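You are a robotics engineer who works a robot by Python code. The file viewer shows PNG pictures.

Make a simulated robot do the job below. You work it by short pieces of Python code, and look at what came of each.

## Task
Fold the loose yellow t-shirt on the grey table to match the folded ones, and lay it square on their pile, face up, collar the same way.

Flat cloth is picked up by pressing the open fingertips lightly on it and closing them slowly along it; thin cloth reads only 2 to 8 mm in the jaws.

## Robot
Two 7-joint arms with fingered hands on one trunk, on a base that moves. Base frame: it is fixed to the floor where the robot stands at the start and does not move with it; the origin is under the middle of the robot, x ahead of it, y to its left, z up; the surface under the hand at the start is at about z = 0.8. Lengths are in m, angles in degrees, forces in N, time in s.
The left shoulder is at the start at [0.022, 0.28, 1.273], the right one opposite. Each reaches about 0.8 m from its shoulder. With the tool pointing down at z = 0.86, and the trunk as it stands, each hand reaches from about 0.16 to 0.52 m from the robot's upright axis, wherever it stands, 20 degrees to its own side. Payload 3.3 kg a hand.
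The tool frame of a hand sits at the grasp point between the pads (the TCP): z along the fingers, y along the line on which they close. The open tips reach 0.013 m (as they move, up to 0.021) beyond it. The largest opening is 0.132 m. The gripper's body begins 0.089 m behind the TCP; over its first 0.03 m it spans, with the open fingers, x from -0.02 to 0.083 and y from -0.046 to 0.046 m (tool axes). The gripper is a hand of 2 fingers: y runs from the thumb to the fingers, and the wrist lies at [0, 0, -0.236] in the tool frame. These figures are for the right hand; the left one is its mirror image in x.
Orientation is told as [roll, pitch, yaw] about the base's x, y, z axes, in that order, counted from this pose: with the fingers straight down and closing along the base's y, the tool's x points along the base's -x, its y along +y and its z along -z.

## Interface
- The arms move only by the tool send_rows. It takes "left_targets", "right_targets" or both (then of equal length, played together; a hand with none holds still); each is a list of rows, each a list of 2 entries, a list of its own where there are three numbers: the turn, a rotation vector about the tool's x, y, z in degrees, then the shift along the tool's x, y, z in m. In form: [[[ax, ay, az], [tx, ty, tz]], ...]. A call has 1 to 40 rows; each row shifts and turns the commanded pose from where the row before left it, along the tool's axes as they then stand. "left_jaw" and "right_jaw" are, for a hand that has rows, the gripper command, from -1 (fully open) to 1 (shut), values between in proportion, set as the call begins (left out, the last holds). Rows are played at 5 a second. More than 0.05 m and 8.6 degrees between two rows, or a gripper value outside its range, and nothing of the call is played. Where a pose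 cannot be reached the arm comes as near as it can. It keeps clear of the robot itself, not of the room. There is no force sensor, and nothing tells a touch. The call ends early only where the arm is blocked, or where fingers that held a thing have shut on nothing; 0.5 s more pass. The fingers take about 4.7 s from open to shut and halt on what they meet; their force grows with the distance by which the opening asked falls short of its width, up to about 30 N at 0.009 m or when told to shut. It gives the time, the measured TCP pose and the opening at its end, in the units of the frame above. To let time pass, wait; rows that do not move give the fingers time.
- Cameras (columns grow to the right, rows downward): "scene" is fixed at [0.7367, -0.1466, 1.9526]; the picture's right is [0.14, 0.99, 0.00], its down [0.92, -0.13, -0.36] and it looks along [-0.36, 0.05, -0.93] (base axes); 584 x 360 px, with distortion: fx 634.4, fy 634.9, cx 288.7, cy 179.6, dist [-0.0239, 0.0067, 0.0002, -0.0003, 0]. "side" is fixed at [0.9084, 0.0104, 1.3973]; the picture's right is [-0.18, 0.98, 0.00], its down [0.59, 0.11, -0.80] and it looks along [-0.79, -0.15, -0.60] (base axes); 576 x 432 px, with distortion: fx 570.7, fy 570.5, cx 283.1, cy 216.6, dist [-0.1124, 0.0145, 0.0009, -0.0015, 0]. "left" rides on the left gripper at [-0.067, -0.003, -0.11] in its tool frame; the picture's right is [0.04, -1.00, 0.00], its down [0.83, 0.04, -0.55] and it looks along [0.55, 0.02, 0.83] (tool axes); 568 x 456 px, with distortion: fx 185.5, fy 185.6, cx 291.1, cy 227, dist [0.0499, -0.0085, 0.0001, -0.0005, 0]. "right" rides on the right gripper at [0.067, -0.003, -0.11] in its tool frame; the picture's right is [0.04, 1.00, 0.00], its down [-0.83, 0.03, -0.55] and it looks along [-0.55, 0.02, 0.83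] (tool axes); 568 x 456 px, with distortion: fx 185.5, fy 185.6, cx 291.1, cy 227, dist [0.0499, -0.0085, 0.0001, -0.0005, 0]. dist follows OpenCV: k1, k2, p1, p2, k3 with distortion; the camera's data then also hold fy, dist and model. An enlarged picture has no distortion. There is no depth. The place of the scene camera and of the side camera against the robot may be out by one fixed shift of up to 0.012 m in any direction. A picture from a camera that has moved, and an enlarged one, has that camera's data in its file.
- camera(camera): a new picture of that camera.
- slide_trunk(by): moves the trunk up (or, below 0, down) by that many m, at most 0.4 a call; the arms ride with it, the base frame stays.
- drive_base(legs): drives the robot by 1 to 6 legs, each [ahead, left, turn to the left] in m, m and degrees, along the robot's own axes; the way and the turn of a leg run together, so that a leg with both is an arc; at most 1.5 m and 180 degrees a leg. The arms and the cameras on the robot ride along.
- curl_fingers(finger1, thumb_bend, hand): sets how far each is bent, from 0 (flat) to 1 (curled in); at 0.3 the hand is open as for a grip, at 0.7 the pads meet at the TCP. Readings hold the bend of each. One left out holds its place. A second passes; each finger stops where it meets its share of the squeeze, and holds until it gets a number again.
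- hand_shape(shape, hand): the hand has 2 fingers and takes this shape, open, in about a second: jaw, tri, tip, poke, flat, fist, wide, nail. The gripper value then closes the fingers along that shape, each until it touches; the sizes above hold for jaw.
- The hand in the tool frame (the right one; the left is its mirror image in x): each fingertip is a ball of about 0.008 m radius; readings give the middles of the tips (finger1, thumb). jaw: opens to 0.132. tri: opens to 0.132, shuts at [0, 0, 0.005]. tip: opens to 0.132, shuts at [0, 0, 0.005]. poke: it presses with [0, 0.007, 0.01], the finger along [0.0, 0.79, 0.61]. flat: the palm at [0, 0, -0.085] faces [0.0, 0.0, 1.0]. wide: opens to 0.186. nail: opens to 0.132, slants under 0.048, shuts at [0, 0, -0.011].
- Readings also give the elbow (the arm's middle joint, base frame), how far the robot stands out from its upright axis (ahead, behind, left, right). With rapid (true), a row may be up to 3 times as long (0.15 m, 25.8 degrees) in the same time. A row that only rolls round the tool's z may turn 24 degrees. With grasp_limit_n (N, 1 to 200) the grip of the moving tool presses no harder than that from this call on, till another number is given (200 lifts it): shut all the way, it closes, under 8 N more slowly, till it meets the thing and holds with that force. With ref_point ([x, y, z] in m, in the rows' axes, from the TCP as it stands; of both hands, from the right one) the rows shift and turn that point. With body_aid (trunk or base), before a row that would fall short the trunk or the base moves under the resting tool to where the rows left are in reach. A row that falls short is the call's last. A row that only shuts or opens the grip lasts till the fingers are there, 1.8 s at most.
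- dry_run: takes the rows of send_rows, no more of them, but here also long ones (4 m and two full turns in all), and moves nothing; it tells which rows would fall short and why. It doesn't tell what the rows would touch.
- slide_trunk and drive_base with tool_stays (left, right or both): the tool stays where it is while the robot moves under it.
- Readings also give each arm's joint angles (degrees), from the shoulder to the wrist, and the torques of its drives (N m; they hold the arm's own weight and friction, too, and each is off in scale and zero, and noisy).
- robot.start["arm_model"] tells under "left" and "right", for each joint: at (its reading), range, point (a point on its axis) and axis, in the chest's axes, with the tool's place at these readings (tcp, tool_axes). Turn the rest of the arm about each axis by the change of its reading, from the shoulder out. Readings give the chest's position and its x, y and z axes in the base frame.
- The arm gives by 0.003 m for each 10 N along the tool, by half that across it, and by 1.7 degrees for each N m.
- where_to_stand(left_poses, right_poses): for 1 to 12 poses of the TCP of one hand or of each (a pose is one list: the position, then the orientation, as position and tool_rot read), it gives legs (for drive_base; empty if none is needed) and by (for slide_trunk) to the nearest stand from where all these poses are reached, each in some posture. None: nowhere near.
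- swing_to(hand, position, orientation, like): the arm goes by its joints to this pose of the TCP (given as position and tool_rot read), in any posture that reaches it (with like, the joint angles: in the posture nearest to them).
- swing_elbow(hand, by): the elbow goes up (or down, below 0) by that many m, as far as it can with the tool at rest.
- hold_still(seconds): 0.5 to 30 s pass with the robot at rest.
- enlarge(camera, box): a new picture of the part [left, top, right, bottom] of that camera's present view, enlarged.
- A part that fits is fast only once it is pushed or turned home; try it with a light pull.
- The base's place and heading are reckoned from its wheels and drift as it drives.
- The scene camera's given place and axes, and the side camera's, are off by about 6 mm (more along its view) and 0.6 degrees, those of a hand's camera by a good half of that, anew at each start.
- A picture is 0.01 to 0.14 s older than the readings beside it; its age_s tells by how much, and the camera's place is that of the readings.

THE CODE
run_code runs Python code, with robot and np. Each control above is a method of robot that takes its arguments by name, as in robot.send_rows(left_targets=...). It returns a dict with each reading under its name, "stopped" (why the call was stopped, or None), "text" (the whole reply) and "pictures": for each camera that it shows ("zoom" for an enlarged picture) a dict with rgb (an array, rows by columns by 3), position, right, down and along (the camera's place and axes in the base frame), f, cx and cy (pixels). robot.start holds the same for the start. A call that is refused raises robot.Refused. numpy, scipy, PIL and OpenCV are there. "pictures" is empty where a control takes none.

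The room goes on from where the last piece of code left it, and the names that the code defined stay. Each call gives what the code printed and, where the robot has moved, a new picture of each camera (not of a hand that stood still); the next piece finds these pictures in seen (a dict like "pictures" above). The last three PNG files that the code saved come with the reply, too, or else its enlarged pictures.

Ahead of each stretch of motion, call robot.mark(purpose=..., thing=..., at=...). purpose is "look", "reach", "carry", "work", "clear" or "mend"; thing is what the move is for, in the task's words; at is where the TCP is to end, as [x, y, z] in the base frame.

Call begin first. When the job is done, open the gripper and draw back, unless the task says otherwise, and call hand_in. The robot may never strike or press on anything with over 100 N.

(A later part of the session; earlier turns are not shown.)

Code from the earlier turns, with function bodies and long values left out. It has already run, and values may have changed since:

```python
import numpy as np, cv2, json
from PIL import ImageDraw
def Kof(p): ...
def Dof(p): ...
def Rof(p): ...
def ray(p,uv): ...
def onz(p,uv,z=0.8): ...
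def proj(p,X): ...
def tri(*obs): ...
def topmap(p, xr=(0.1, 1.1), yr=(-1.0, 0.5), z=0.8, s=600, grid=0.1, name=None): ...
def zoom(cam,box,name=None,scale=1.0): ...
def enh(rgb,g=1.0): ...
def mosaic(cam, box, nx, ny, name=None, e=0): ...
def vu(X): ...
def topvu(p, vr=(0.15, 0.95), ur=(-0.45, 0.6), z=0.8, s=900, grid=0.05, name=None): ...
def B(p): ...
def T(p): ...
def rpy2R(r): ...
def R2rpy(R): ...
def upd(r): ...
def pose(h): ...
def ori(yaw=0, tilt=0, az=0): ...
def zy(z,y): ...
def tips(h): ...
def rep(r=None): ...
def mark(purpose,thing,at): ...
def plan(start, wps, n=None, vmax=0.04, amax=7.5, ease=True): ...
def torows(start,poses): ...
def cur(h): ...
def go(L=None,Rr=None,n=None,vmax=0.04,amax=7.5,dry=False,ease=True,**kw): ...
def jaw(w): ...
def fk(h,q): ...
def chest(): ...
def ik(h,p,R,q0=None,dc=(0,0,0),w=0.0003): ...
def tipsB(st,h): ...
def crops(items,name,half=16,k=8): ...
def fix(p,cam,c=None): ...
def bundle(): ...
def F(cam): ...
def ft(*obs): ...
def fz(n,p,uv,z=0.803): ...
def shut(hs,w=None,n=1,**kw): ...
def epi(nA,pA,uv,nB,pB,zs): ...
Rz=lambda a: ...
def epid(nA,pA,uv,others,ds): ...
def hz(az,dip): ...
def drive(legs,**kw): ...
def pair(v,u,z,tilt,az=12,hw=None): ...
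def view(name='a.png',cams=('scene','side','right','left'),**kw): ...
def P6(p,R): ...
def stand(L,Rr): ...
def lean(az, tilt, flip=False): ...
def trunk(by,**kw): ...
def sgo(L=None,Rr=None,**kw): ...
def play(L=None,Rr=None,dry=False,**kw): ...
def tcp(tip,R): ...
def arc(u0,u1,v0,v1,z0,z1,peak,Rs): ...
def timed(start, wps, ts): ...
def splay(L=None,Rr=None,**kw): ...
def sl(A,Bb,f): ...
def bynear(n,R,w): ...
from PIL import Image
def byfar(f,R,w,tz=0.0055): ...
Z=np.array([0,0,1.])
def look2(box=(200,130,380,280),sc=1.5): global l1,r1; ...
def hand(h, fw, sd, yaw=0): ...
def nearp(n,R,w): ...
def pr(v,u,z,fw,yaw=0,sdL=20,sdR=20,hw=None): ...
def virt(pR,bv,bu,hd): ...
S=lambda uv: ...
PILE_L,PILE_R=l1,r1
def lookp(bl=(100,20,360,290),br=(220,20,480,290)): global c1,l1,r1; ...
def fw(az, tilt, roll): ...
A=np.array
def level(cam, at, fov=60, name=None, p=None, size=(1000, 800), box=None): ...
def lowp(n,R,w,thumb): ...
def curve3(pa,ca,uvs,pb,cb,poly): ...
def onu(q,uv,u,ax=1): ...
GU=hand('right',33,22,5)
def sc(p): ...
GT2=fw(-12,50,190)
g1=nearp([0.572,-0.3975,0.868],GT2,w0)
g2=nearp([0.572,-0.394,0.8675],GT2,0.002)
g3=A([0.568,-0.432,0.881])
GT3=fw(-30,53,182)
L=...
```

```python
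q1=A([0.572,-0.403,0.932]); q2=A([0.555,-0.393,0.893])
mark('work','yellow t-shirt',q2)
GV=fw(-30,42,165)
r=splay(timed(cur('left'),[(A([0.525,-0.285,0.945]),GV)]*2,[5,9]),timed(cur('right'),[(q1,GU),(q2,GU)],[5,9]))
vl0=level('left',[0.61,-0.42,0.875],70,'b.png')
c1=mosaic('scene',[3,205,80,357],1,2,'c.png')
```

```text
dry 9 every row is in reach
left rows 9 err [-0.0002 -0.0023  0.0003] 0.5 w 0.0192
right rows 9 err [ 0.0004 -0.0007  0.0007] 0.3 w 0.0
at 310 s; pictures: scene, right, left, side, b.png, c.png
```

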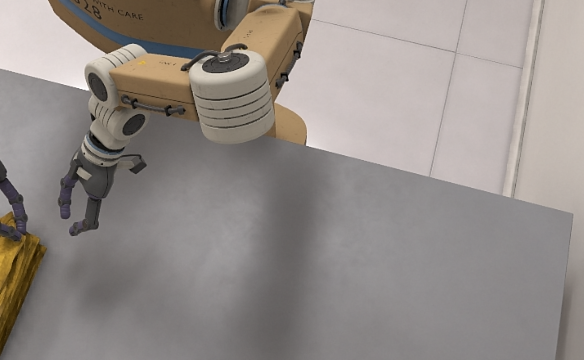

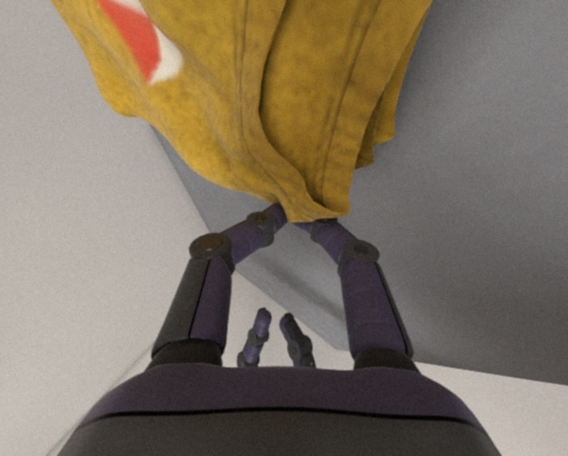

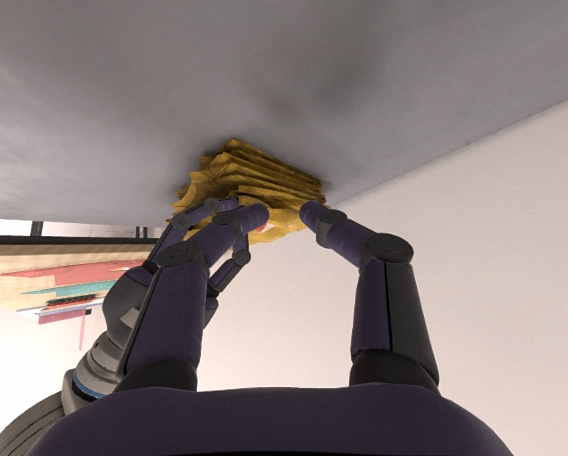

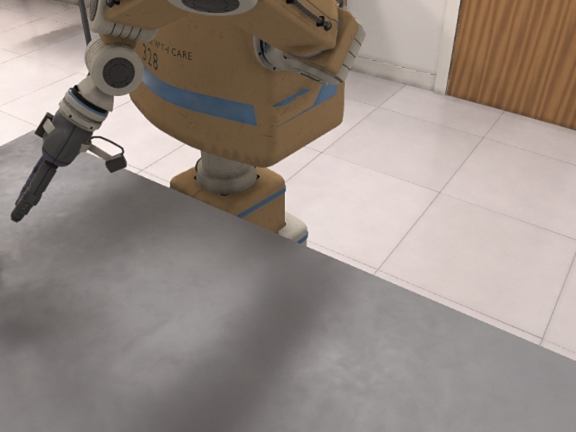

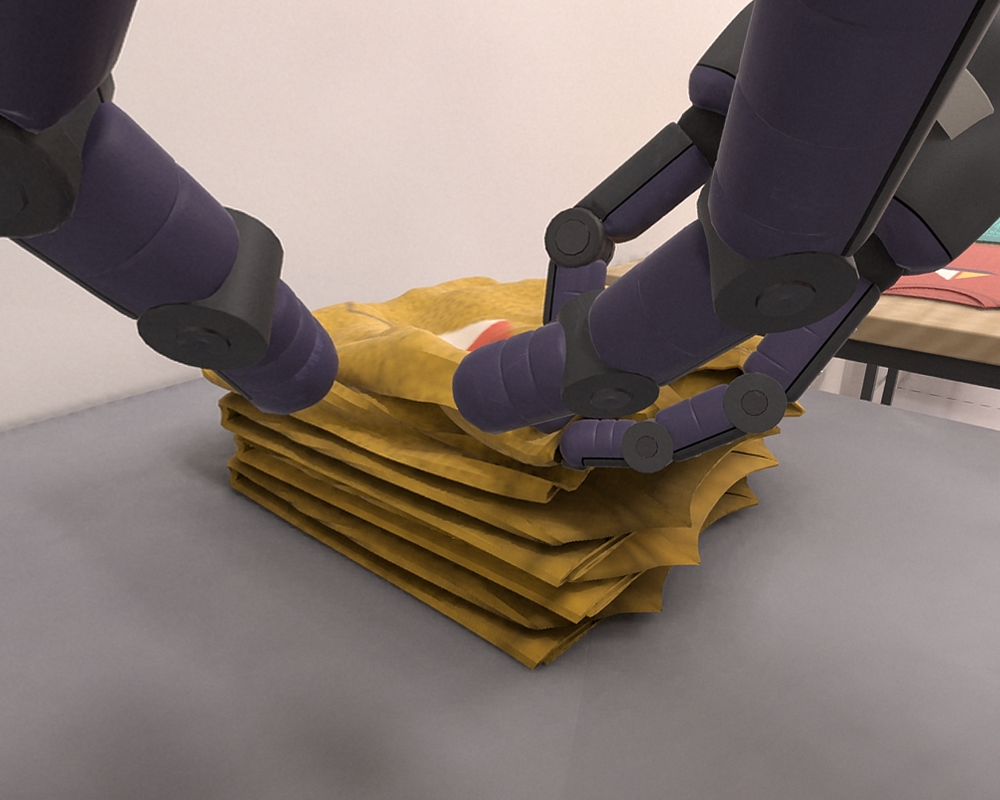

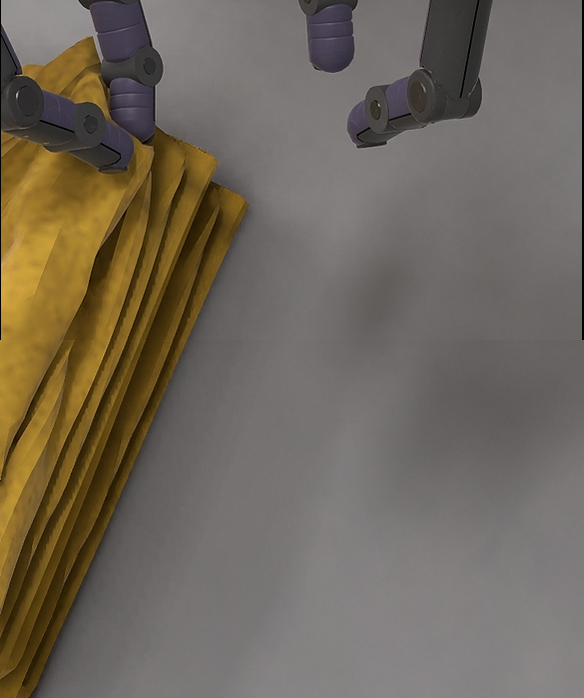

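```python
OL,OR=hand('left',18,14,0),hand('right',18,14,0)
Rr=timed(cur('right'),[(q2+A([0,0.003,0.003]),GU),(q2+A([-0.028,0.002,0.003]),GU),(A([0.505,-0.42,0.925]),GU),(A([0.54,-0.53,1.04]),OR)],[3,7,10,17])
L=timed(cur('left'),[(A([0.53,-0.29,0.97]),sl(GV,OL,0.35)),(A([0.54,-0.37,1.04]),OL)],[6,17])
mark('clear','yellow t-shirt',Rr[-1][0])
r=splay(L,Rr,right_jaw=jaw(0.028))
l1=mosaic('left',[190,20,430,230],2,2,'l1.png'); r1=mosaic('right',[150,20,390,230],2,2,'r1.png')
c1=mosaic('scene',[3,205,80,357],1,2,'c.png')
```

```text
dry 17 every row is in reach
left rows 17 err [-0.0004 -0.0028  0.    ] 0.3 w 0.0192
right rows 17 err [-0.0003 -0.0023 -0.0001] 0.4 w 0.0295
at 314 s; pictures: scene, right, left, side, l1.png, r1.png, c.png
```

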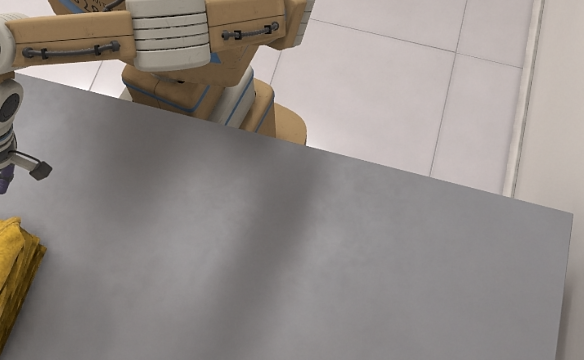

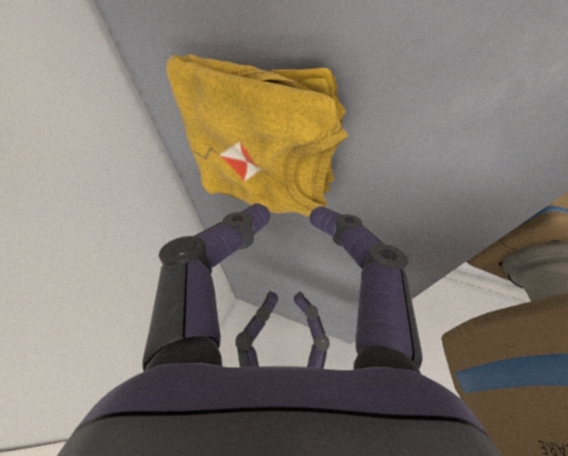

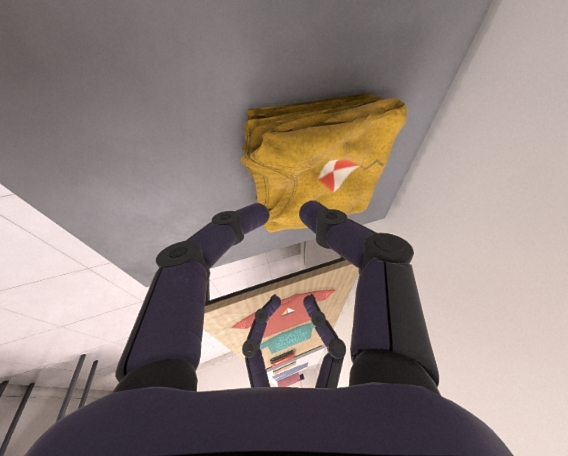

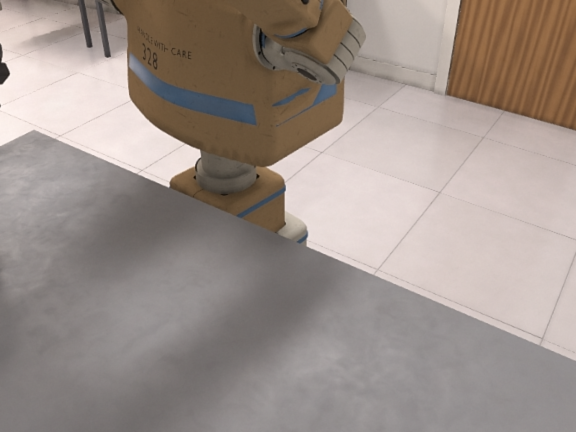

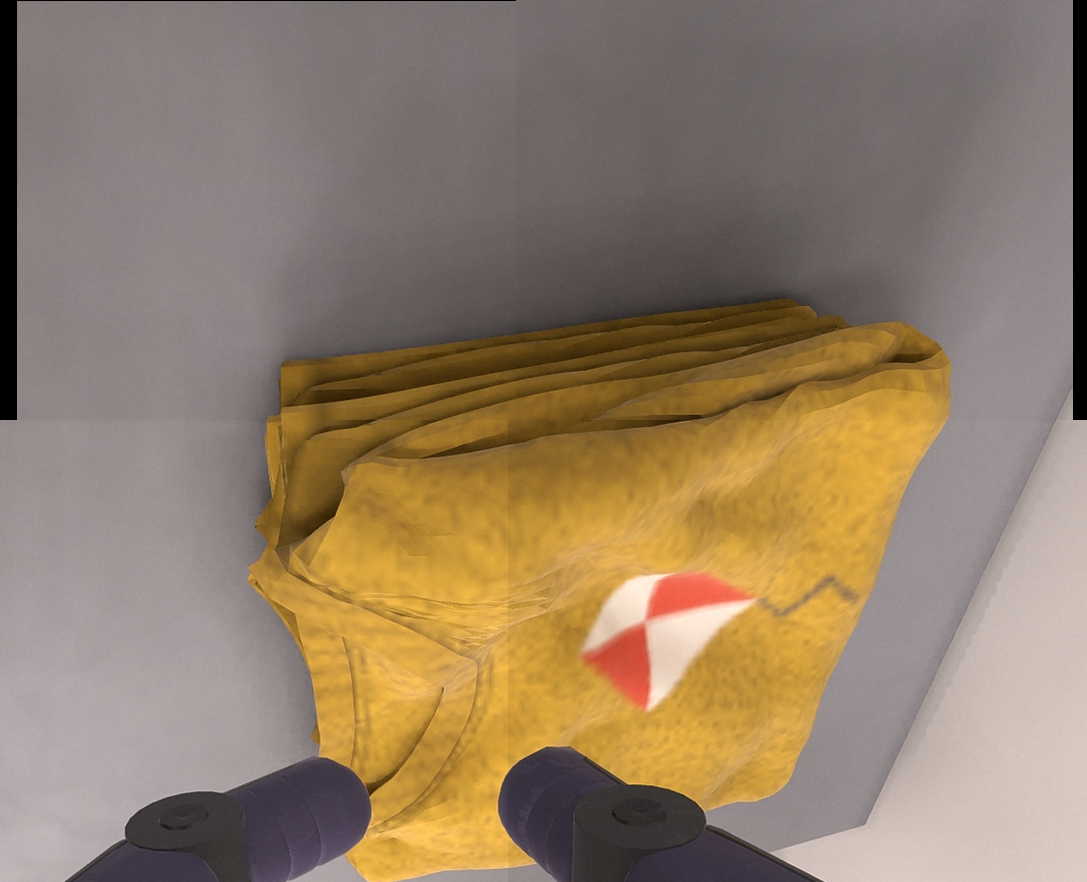

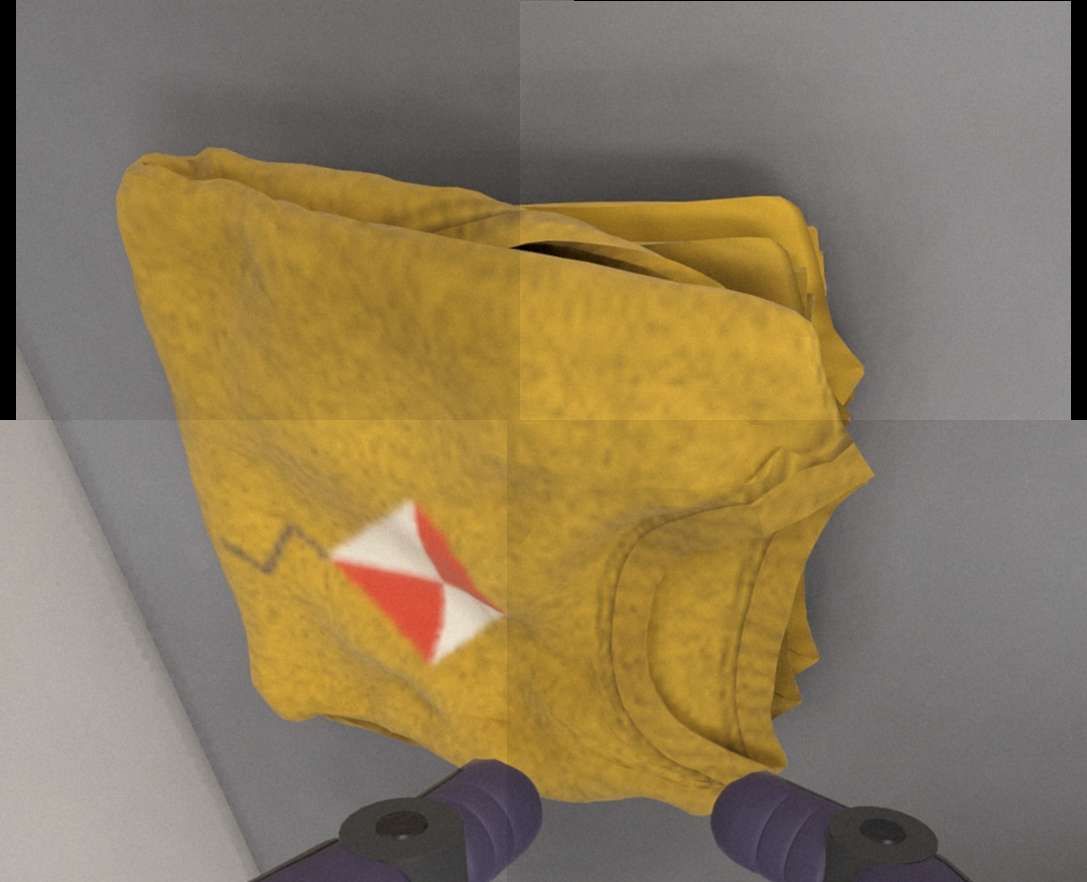

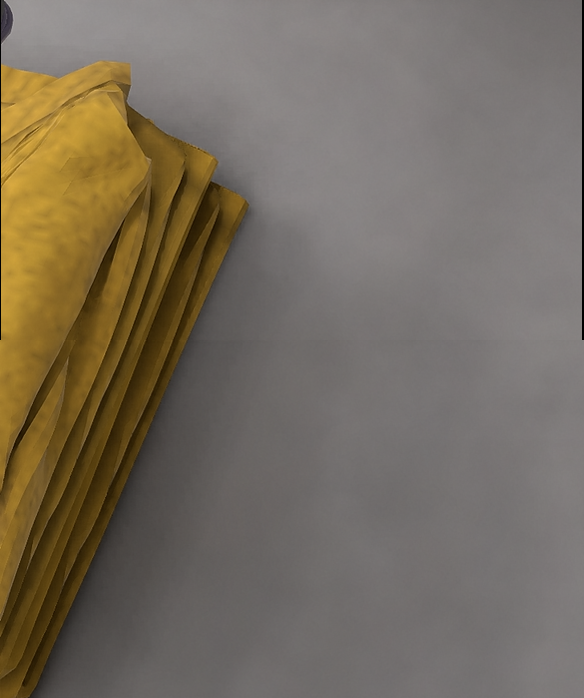

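```python
for nm,ul,ur in [('print centre',(647,622),(443,582)),('print far',(762,599),(331,556)),('print near',(583,657),(507,615)),('print right',(647,712),(413,501)),('tail1',(782,615),(291,526)),('tail2',(833,579),(266,571)),('far left',(948,365),(272,708)),('far right',(786,787),(125,175)),('L collar tip',(249,576),(786,766)),('neck front',(470,690),(612,640))]:
    print(nm,ft(('left',l1,ul),('right',r1,ur)))
cs=sc(c1)
print('L shoulder',ft(('left',l1,(343,472)),('v',cs,(152,160))))
for z in (0.87,0.88): print('R sh',fz('right',r1,(810,322),z),'R col',fz('right',r1,(875,476),z),'R far',fz('right',r1,(145,157),z),fz('right',r1,(212,149),z),fz('right',r1,(460,189),z),fz('right',r1,(118,205),z))
print('pile bottom corner now/before',fz('left',l1,(282,362),0.803),fz('left',PILE_L,(222,188),0.803),fz('left',l1,(792,300),0.808),fz('left',PILE_L,(775,81),0.808))
lF=mosaic('left',[225,80,425,245],2,2); 
# plane sweep height map
vr,ur,s=(0.50,0.81),(-0.61,-0.33),1500
zs=np.arange(0.85,0.915,0.002); best=None
def g(p,cam,z):
    im=np.array(topvu([fix(p,cam)],vr=vr,ur=ur,z=z,s=s,grid=0)).astype(np.float32).sum(2); m=cv2.GaussianBlur(im,(0,0),5); d=cv2.GaussianBlur(im,(0,0),1.0)-m; return d/(m+1)
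S_=[]
for z in zs:
    a_,b_=g(lF,'left',z),g(r1,'right',z); bl=lambda x:cv2.GaussianBlur(x,(0,0),11)
    a_=np.clip(a_,-.03,.03); b_=np.clip(b_,-.03,.03)
    S_.append(bl(a_*b_)/np.sqrt(bl(a_*a_)*bl(b_*b_)+1e-12))
S_=np.array(S_); H=zs[S_.argmax(0)]; C=S_.max(0)
np.set_printoptions(linewidth=200)
us=np.arange(-0.385,-0.57,-0.02); print('u   ',us.round(3))
for v in np.arange(0.77,0.53,-0.02):
    print('%.2f'%v,' '.join(('%4d'%round((H[i,j]-0.85)*1000) if C[i,j]>0.35 else '   .') for i,j in [(int((vr[1]-v)*s),int((ur[1]-u)*s)) for u in us]))
Ia=topvu([fix(lF,'left')],vr=(0.49,0.82),ur=(-0.63,-0.32),z=0.878,s=1900,grid=0.02); Ib=topvu([fix(r1,'right')],vr=(0.49,0.82),ur=(-0.63,-0.32),z=0.878,s=1900,grid=0.02)
Wd=Image.new('RGB',(Ia.width*2,Ia.height)); Wd.paste(Ia,(0,0)); Wd.paste(Ib,(Ia.width,0)); d=ImageDraw.Draw(Wd)
pile=[(0.762,-0.373),(0.772,-0.39),(0.774,-0.545),(0.766,-0.561),(0.552,-0.575),(0.530,-0.53),(0.53,-0.415),(0.55,-0.378),(0.762,-0.373)]
for k in (0,1): d.line([(k*Ia.width+(-0.32-u)*1900,(0.82-v)*1900) for v,u in pile],fill=(255,0,0),width=2)
Wd.save('a.png')
```

```text
print centre (array([ 0.673 , -0.4601,  0.8716]), [0.0014, 0.0014])
print far (array([ 0.7246, -0.4603,  0.8721]), [0.0027, 0.0027])
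print near (array([ 0.6391, -0.4607,  0.8845]), [0.0012, 0.0012])
print right (array([ 0.6727, -0.4968,  0.8834]), [0.0011, 0.0011])
tail1 (array([ 0.7382, -0.4705,  0.8728]), [0.0014, 0.0014])
tail2 (array([ 0.751 , -0.4524,  0.8808]), [0.002, 0.002])
far left (array([ 0.7718, -0.3774,  0.8811]), [0.0008, 0.0008])
far right (array([ 0.7663, -0.5758,  0.8753]), [0.0048, 0.0048])
L collar tip (array([ 0.5243, -0.4112,  0.87  ]), [0.0004, 0.0004])
neck front (array([ 0.594 , -0.4627,  0.8872]), [0.001, 0.001])
L shoulder (array([ 0.5605, -0.3864,  0.8637]), [0.0, 0.0])
R sh [ 0.5467 -0.5628  0.87  ] R col [ 0.5195 -0.5268  0.87  ] R far [ 0.7549 -0.5805  0.87  ] [ 0.7293 -0.5843  0.87  ] [ 0.6491 -0.582   0.87  ] [ 0.7716 -0.5676  0.87  ]
R sh [ 0.5453 -0.5652  0.88  ] R col [ 0.5192 -0.5306  0.88  ] R far [ 0.7454 -0.5822  0.88  ] [ 0.7209 -0.5858  0.88  ] [ 0.6438 -0.5836  0.88  ] [ 0.7615 -0.5698  0.88  ]
pile bottom corner now/before [ 0.5548 -0.3702  0.803 ] [ 0.5553 -0.3705  0.803 ] [ 0.758  -0.3718  0.808 ] [ 0.7563 -0.3719  0.808 ]
u    [-0.385 -0.405 -0.425 -0.445 -0.465 -0.485 -0.505 -0.525 -0.545 -0.565]
0.77    .   42    .    .    .    .    .    .    .    .
0.75    .    .    .    .   30    .    .    .    .    .
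0.73   30    .    .    .    .    .    .    .    .    .
0.71    .    .    .    .   22   26    .    .    .    .
0.69    .    .    .   20   20   30    .    .    .    .
0.67    .    .    .   26   22   26   34    .    .    .
0.65    .    .    .   24    .    .    .    .    .    .
0.63    .    .    .   50    .    .    .    .    .    .
0.61    .    .    .    .   26   28    .    .    .    .
0.59    .    .    .    .   30   22    .    .    .   64
0.57    .    .    .   40    .    .    .   40    .    .
0.55   64    .   36   22   14   14    .    .    .   60
at 314 s; pictures: a.png
```

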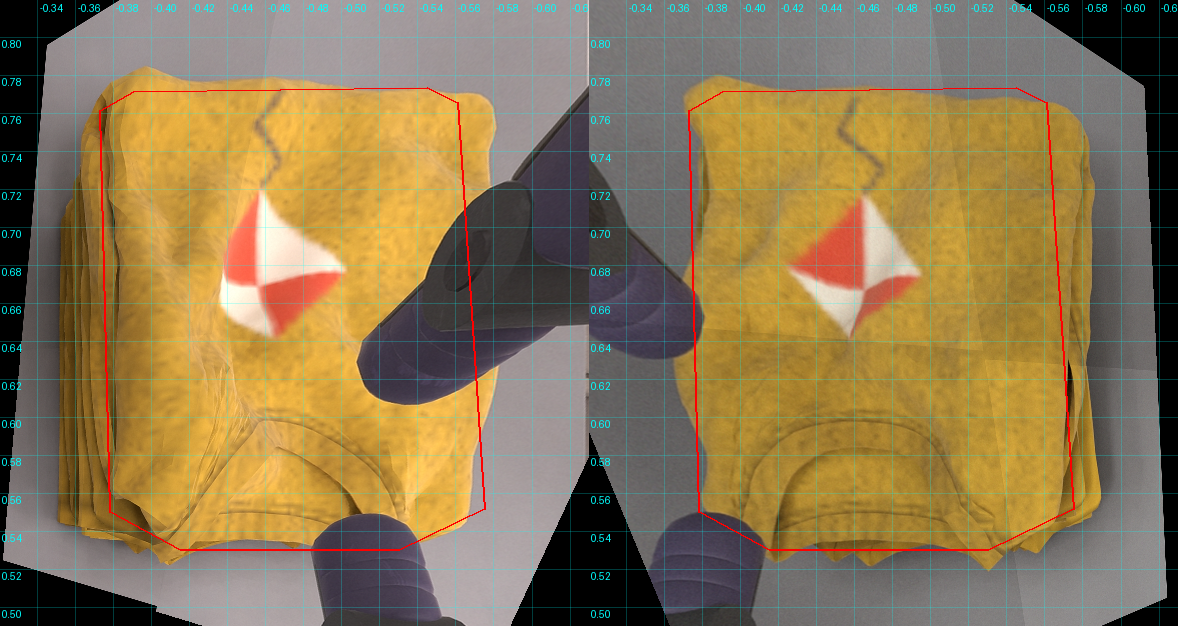

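```python
lz=mosaic('left',[240,110,350,200],2,2); rz=mosaic('right',[235,140,345,225],2,2)
def en(I):
    x=np.array(I).astype(np.float32).sum(2); m=cv2.GaussianBlur(x,(0,0),25); return np.clip(128+(x-m)/(m+1)*900,0,255).astype(np.uint8)
k=dict(vr=(0.52,0.72),ur=(-0.49,-0.37),z=0.89,s=4200,grid=0)
Ia,Ib=en(topvu([fix(lz,'left')],**k)),en(topvu([fix(rz,'right')],**k))
Image.fromarray(np.hstack([Ia,Ib])).save('a.png')
print(T(lz['position']),T(rz['position']))
```

```text
[ 0.51469071 -0.28238887  1.1281    ] [ 0.51299671 -0.62432447  1.1254    ]
at 314 s; pictures: a.png
```

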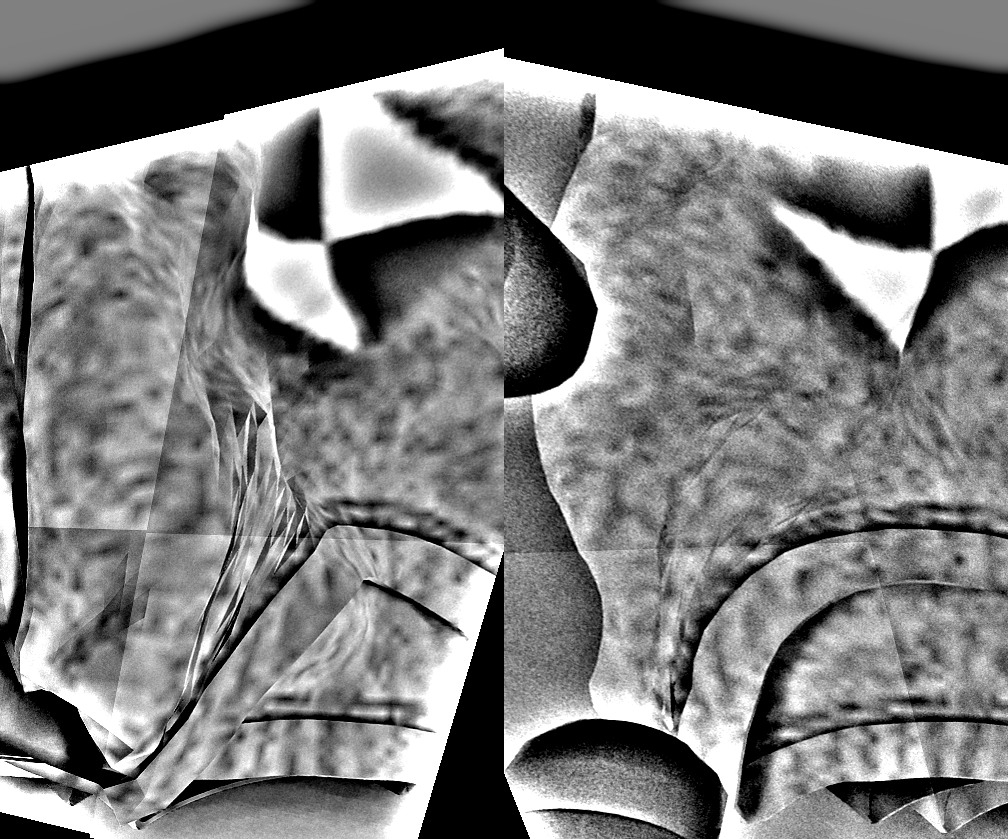

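```python
IL,IR=hand('left',33,18,0),hand('right',33,14,0); wI=0.03
pl=nearp([0.622,-0.428,0.873],IL,wI); pr_=nearp([0.622,-0.532,0.873],IR,wI)
L=timed(cur('left'),[(pl+0.045*Z,IL),(pl+0.012*Z,IL),(pl,IL)],[7,10,13])
Rr=timed(cur('right'),[(pr_+0.045*Z,IR),(pr_+0.012*Z,IR),(pr_,IR)],[7,10,13])
r=play(L+[(pl+A([0,0.015,0]),IL)],Rr+[(pr_,IR)],dry=True)
mark('work','yellow t-shirt',pl)
r=splay(L,Rr,left_jaw=jaw(wI),right_jaw=jaw(wI))
print(tips('left'),tips('right'))
vl0=level('left',[0.62,-0.44,0.865],95,'a.png'); vr0=level('right',[0.62,-0.52,0.865],95,'b.png')
c1=mosaic('scene',[3,205,80,357],1,2,'c.png')
```

```text
dry 14 every row is in reach
dry 13 every row is in reach
left rows 13 err [ 0.     -0.0022 -0.    ] 0.4 w 0.0289
right rows 13 err [-0.0004 -0.0014  0.0004] 0.3 w 0.0309
[array([ 0.62270442, -0.43092674,  0.87266512]), array([ 0.66059352, -0.42975391,  0.89803638])] [array([ 0.62205637, -0.53308304,  0.87304977]), array([ 0.66068081, -0.53308006,  0.89968232])]
at 317 s; pictures: scene, right, left, side, a.png, b.png, c.png
```

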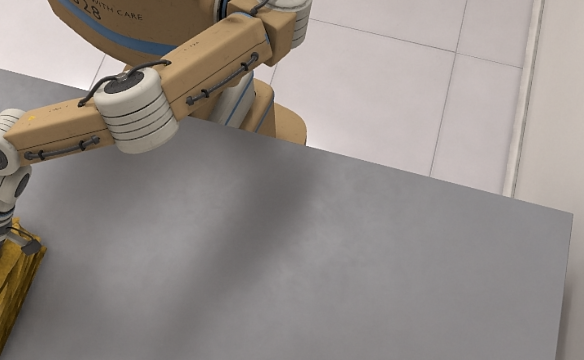

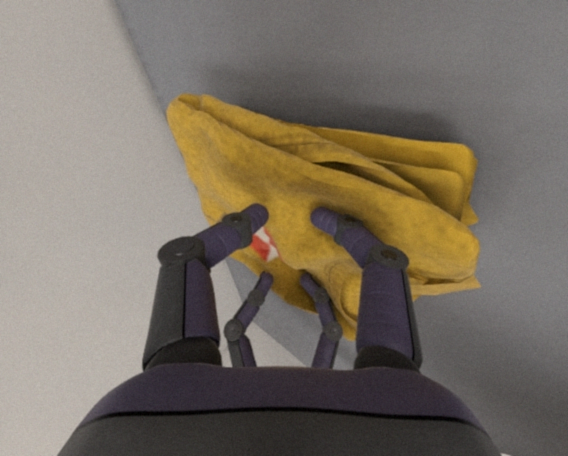

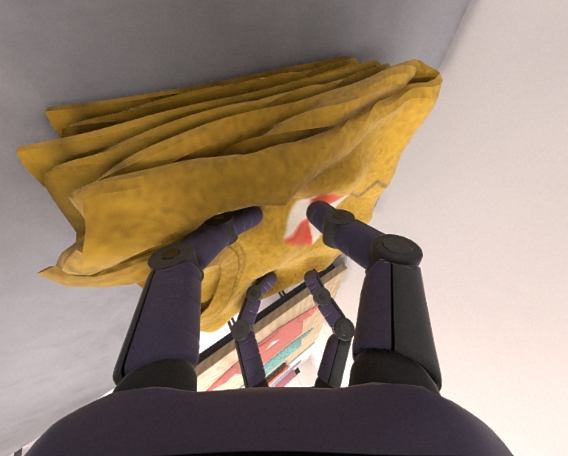

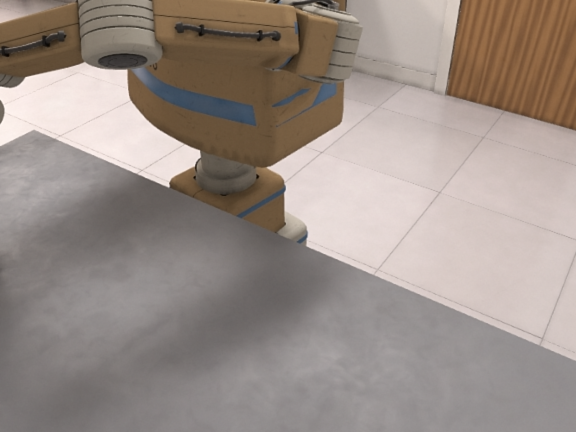

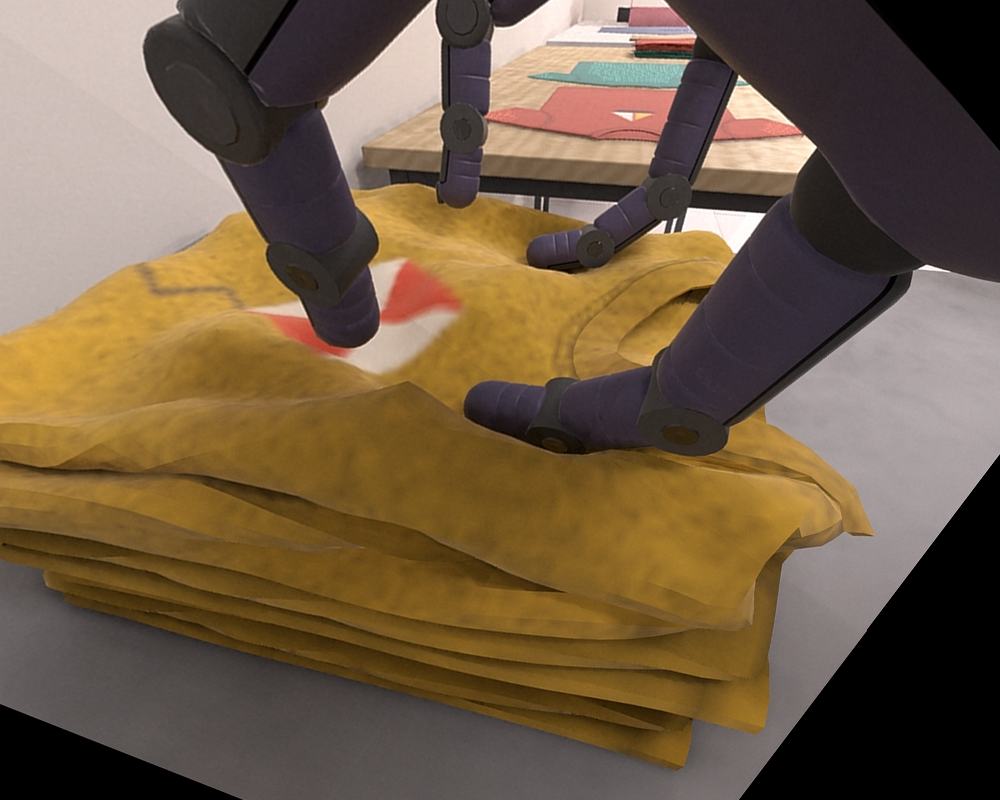

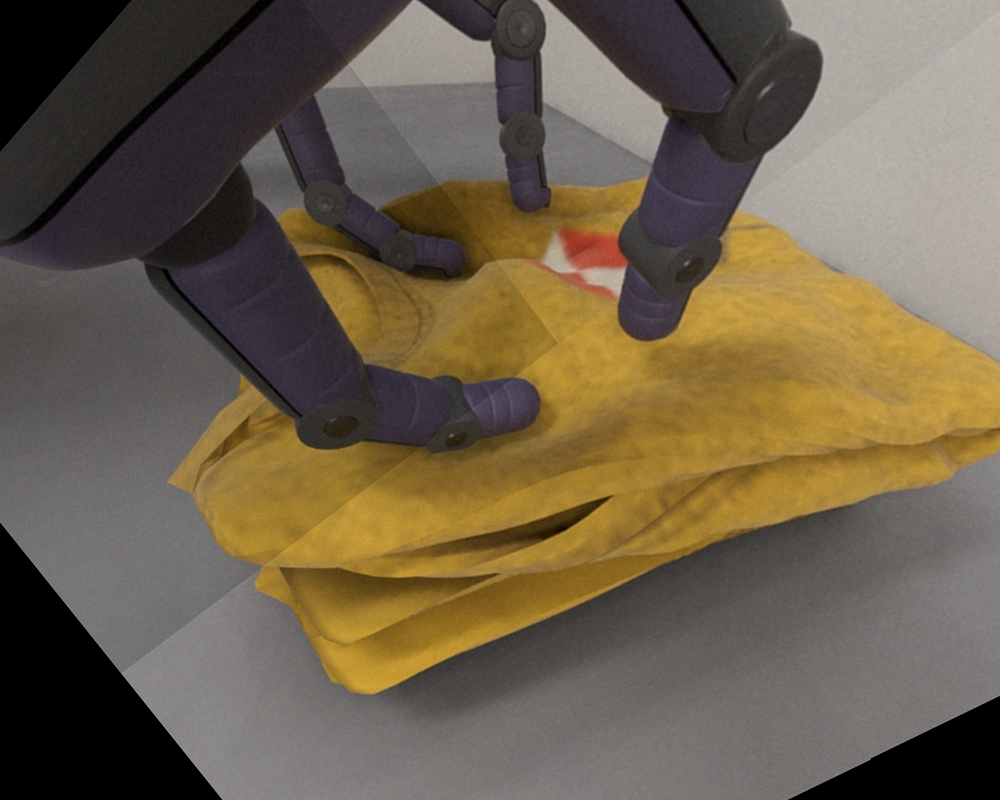

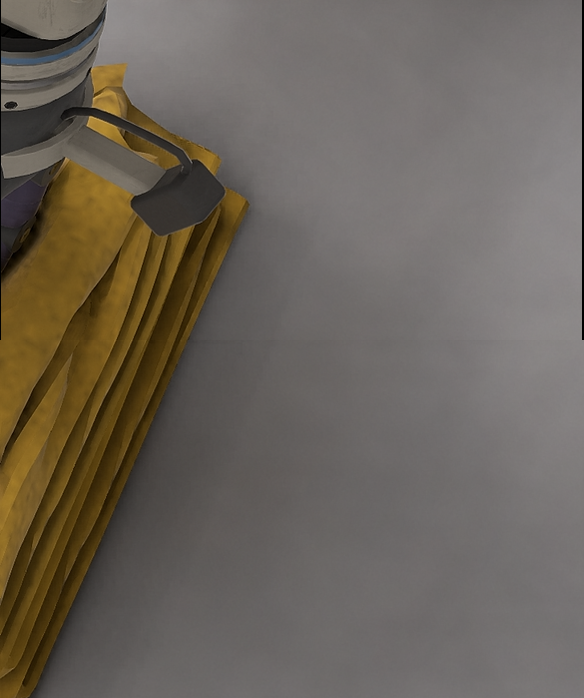

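```python
p2=pl+A([0.0,0.019,-0.002])
L=timed(cur('left'),[(pl+A([0,0.004,-0.002]),IL),(p2,IL),(p2+A([0,0.002,0.045]),IL)],[1,5,9])
Rr=timed(cur('right'),[(pr_+A([0,0,-0.001]),IR),(pr_+A([0,0,-0.001]),IR),(pr_+0.045*Z,IR)],[1,5,9])
mark('work','yellow t-shirt',p2)
r=splay(L,Rr)
vl0=level('left',[0.63,-0.44,0.875],100,'a.png'); vr0=level('right',[0.63,-0.50,0.875],100,'b.png')
c1=mosaic('scene',[3,205,80,357],1,2,'c.png')
print(T(vl0['position']),T(vr0['position']))
```

```text
dry 9 every row is in reach
left rows 9 err [ 0.0003 -0.0018 -0.0001] 0.4 w 0.0294
right rows 9 err [-0.0003 -0.0017  0.0005] 0.3 w 0.0311
[ 0.59744897 -0.31243554  1.00486388] [ 0.58970784 -0.62649981  1.0126825 ]
at 320 s; pictures: scene, right, left, side, a.png, b.png, c.png
```

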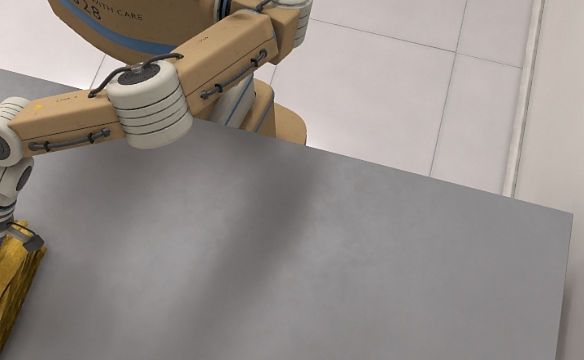

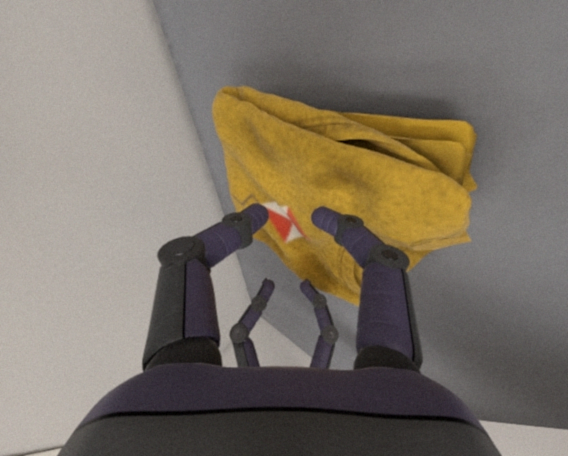

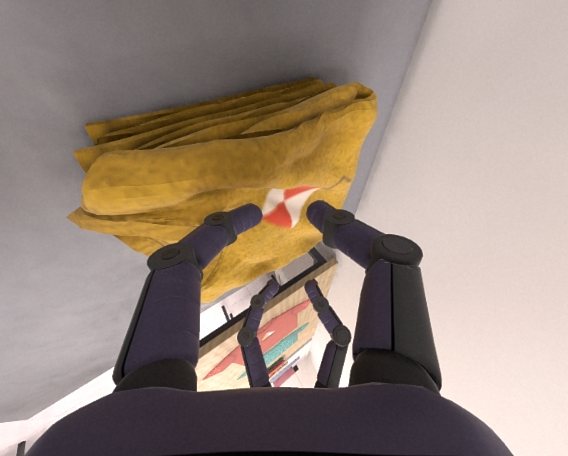

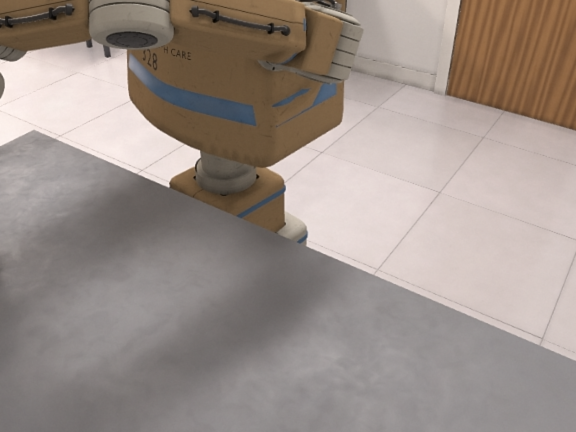

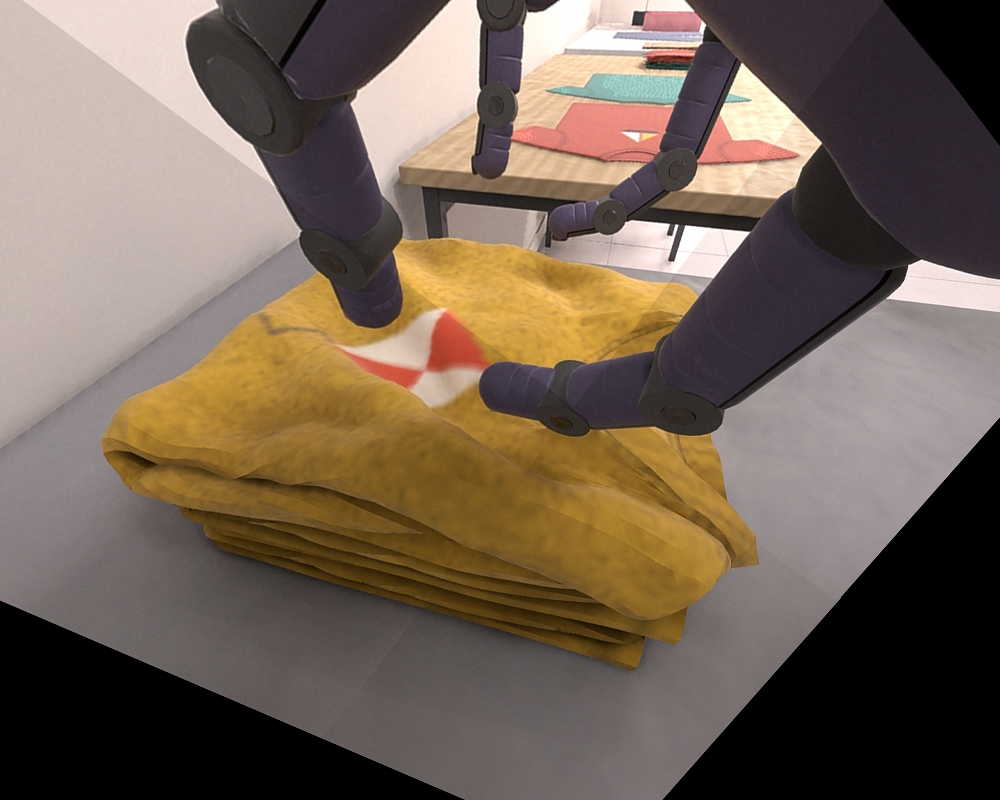

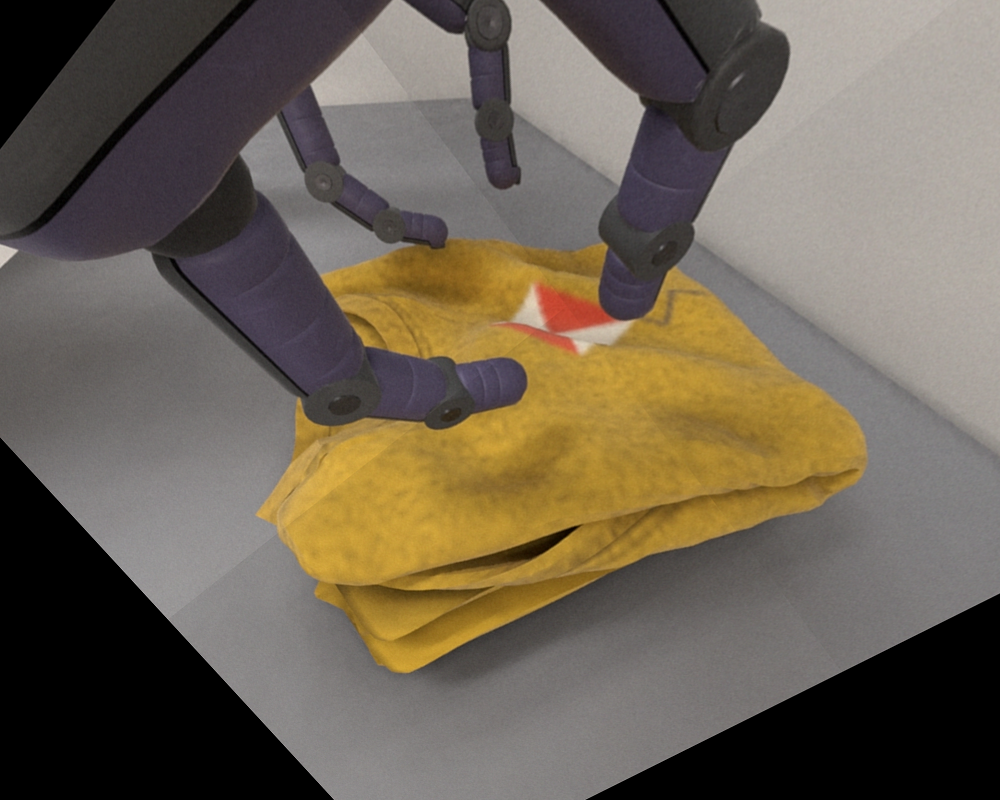

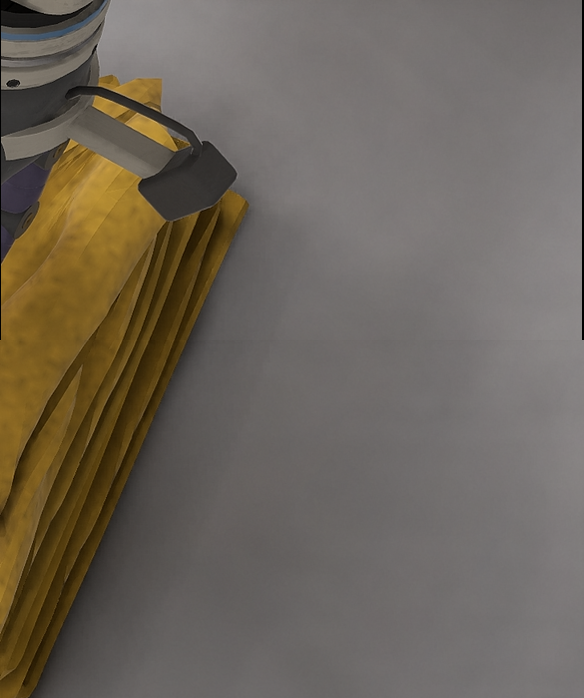

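```python
EL,ER=(A([0.52,-0.355,1.06]),OL),(A([0.52,-0.575,1.06]),OR)
aL,aR=cur('left'),cur('right')
L=timed(aL,[(aL[0]+A([-0.025,0.01,0.06]),sl(aL[1],OL,0.4)),EL],[4,11]); Rr=timed(aR,[(aR[0]+A([-0.025,-0.01,0.06]),sl(aR[1],OR,0.4)),ER],[4,11])
mark('clear','yellow t-shirt',EL[0])
r=splay(L,Rr,left_jaw=jaw(0.09),right_jaw=jaw(0.09))
l1=mosaic('left',[225,70,425,240],2,2,'l1.png'); r1=mosaic('right',[160,65,360,235],2,2,'r1.png')
c1=mosaic('scene',[3,205,80,357],1,2,'c.png')
```

```text
dry 11 every row is in reach
left rows 11 err [-0.0002 -0.0026  0.    ] 0.3 w 0.089
right rows 11 err [-0.0009 -0.0022  0.    ] 0.5 w 0.0864
at 323 s; pictures: scene, right, left, side, l1.png, r1.png, c.png
```

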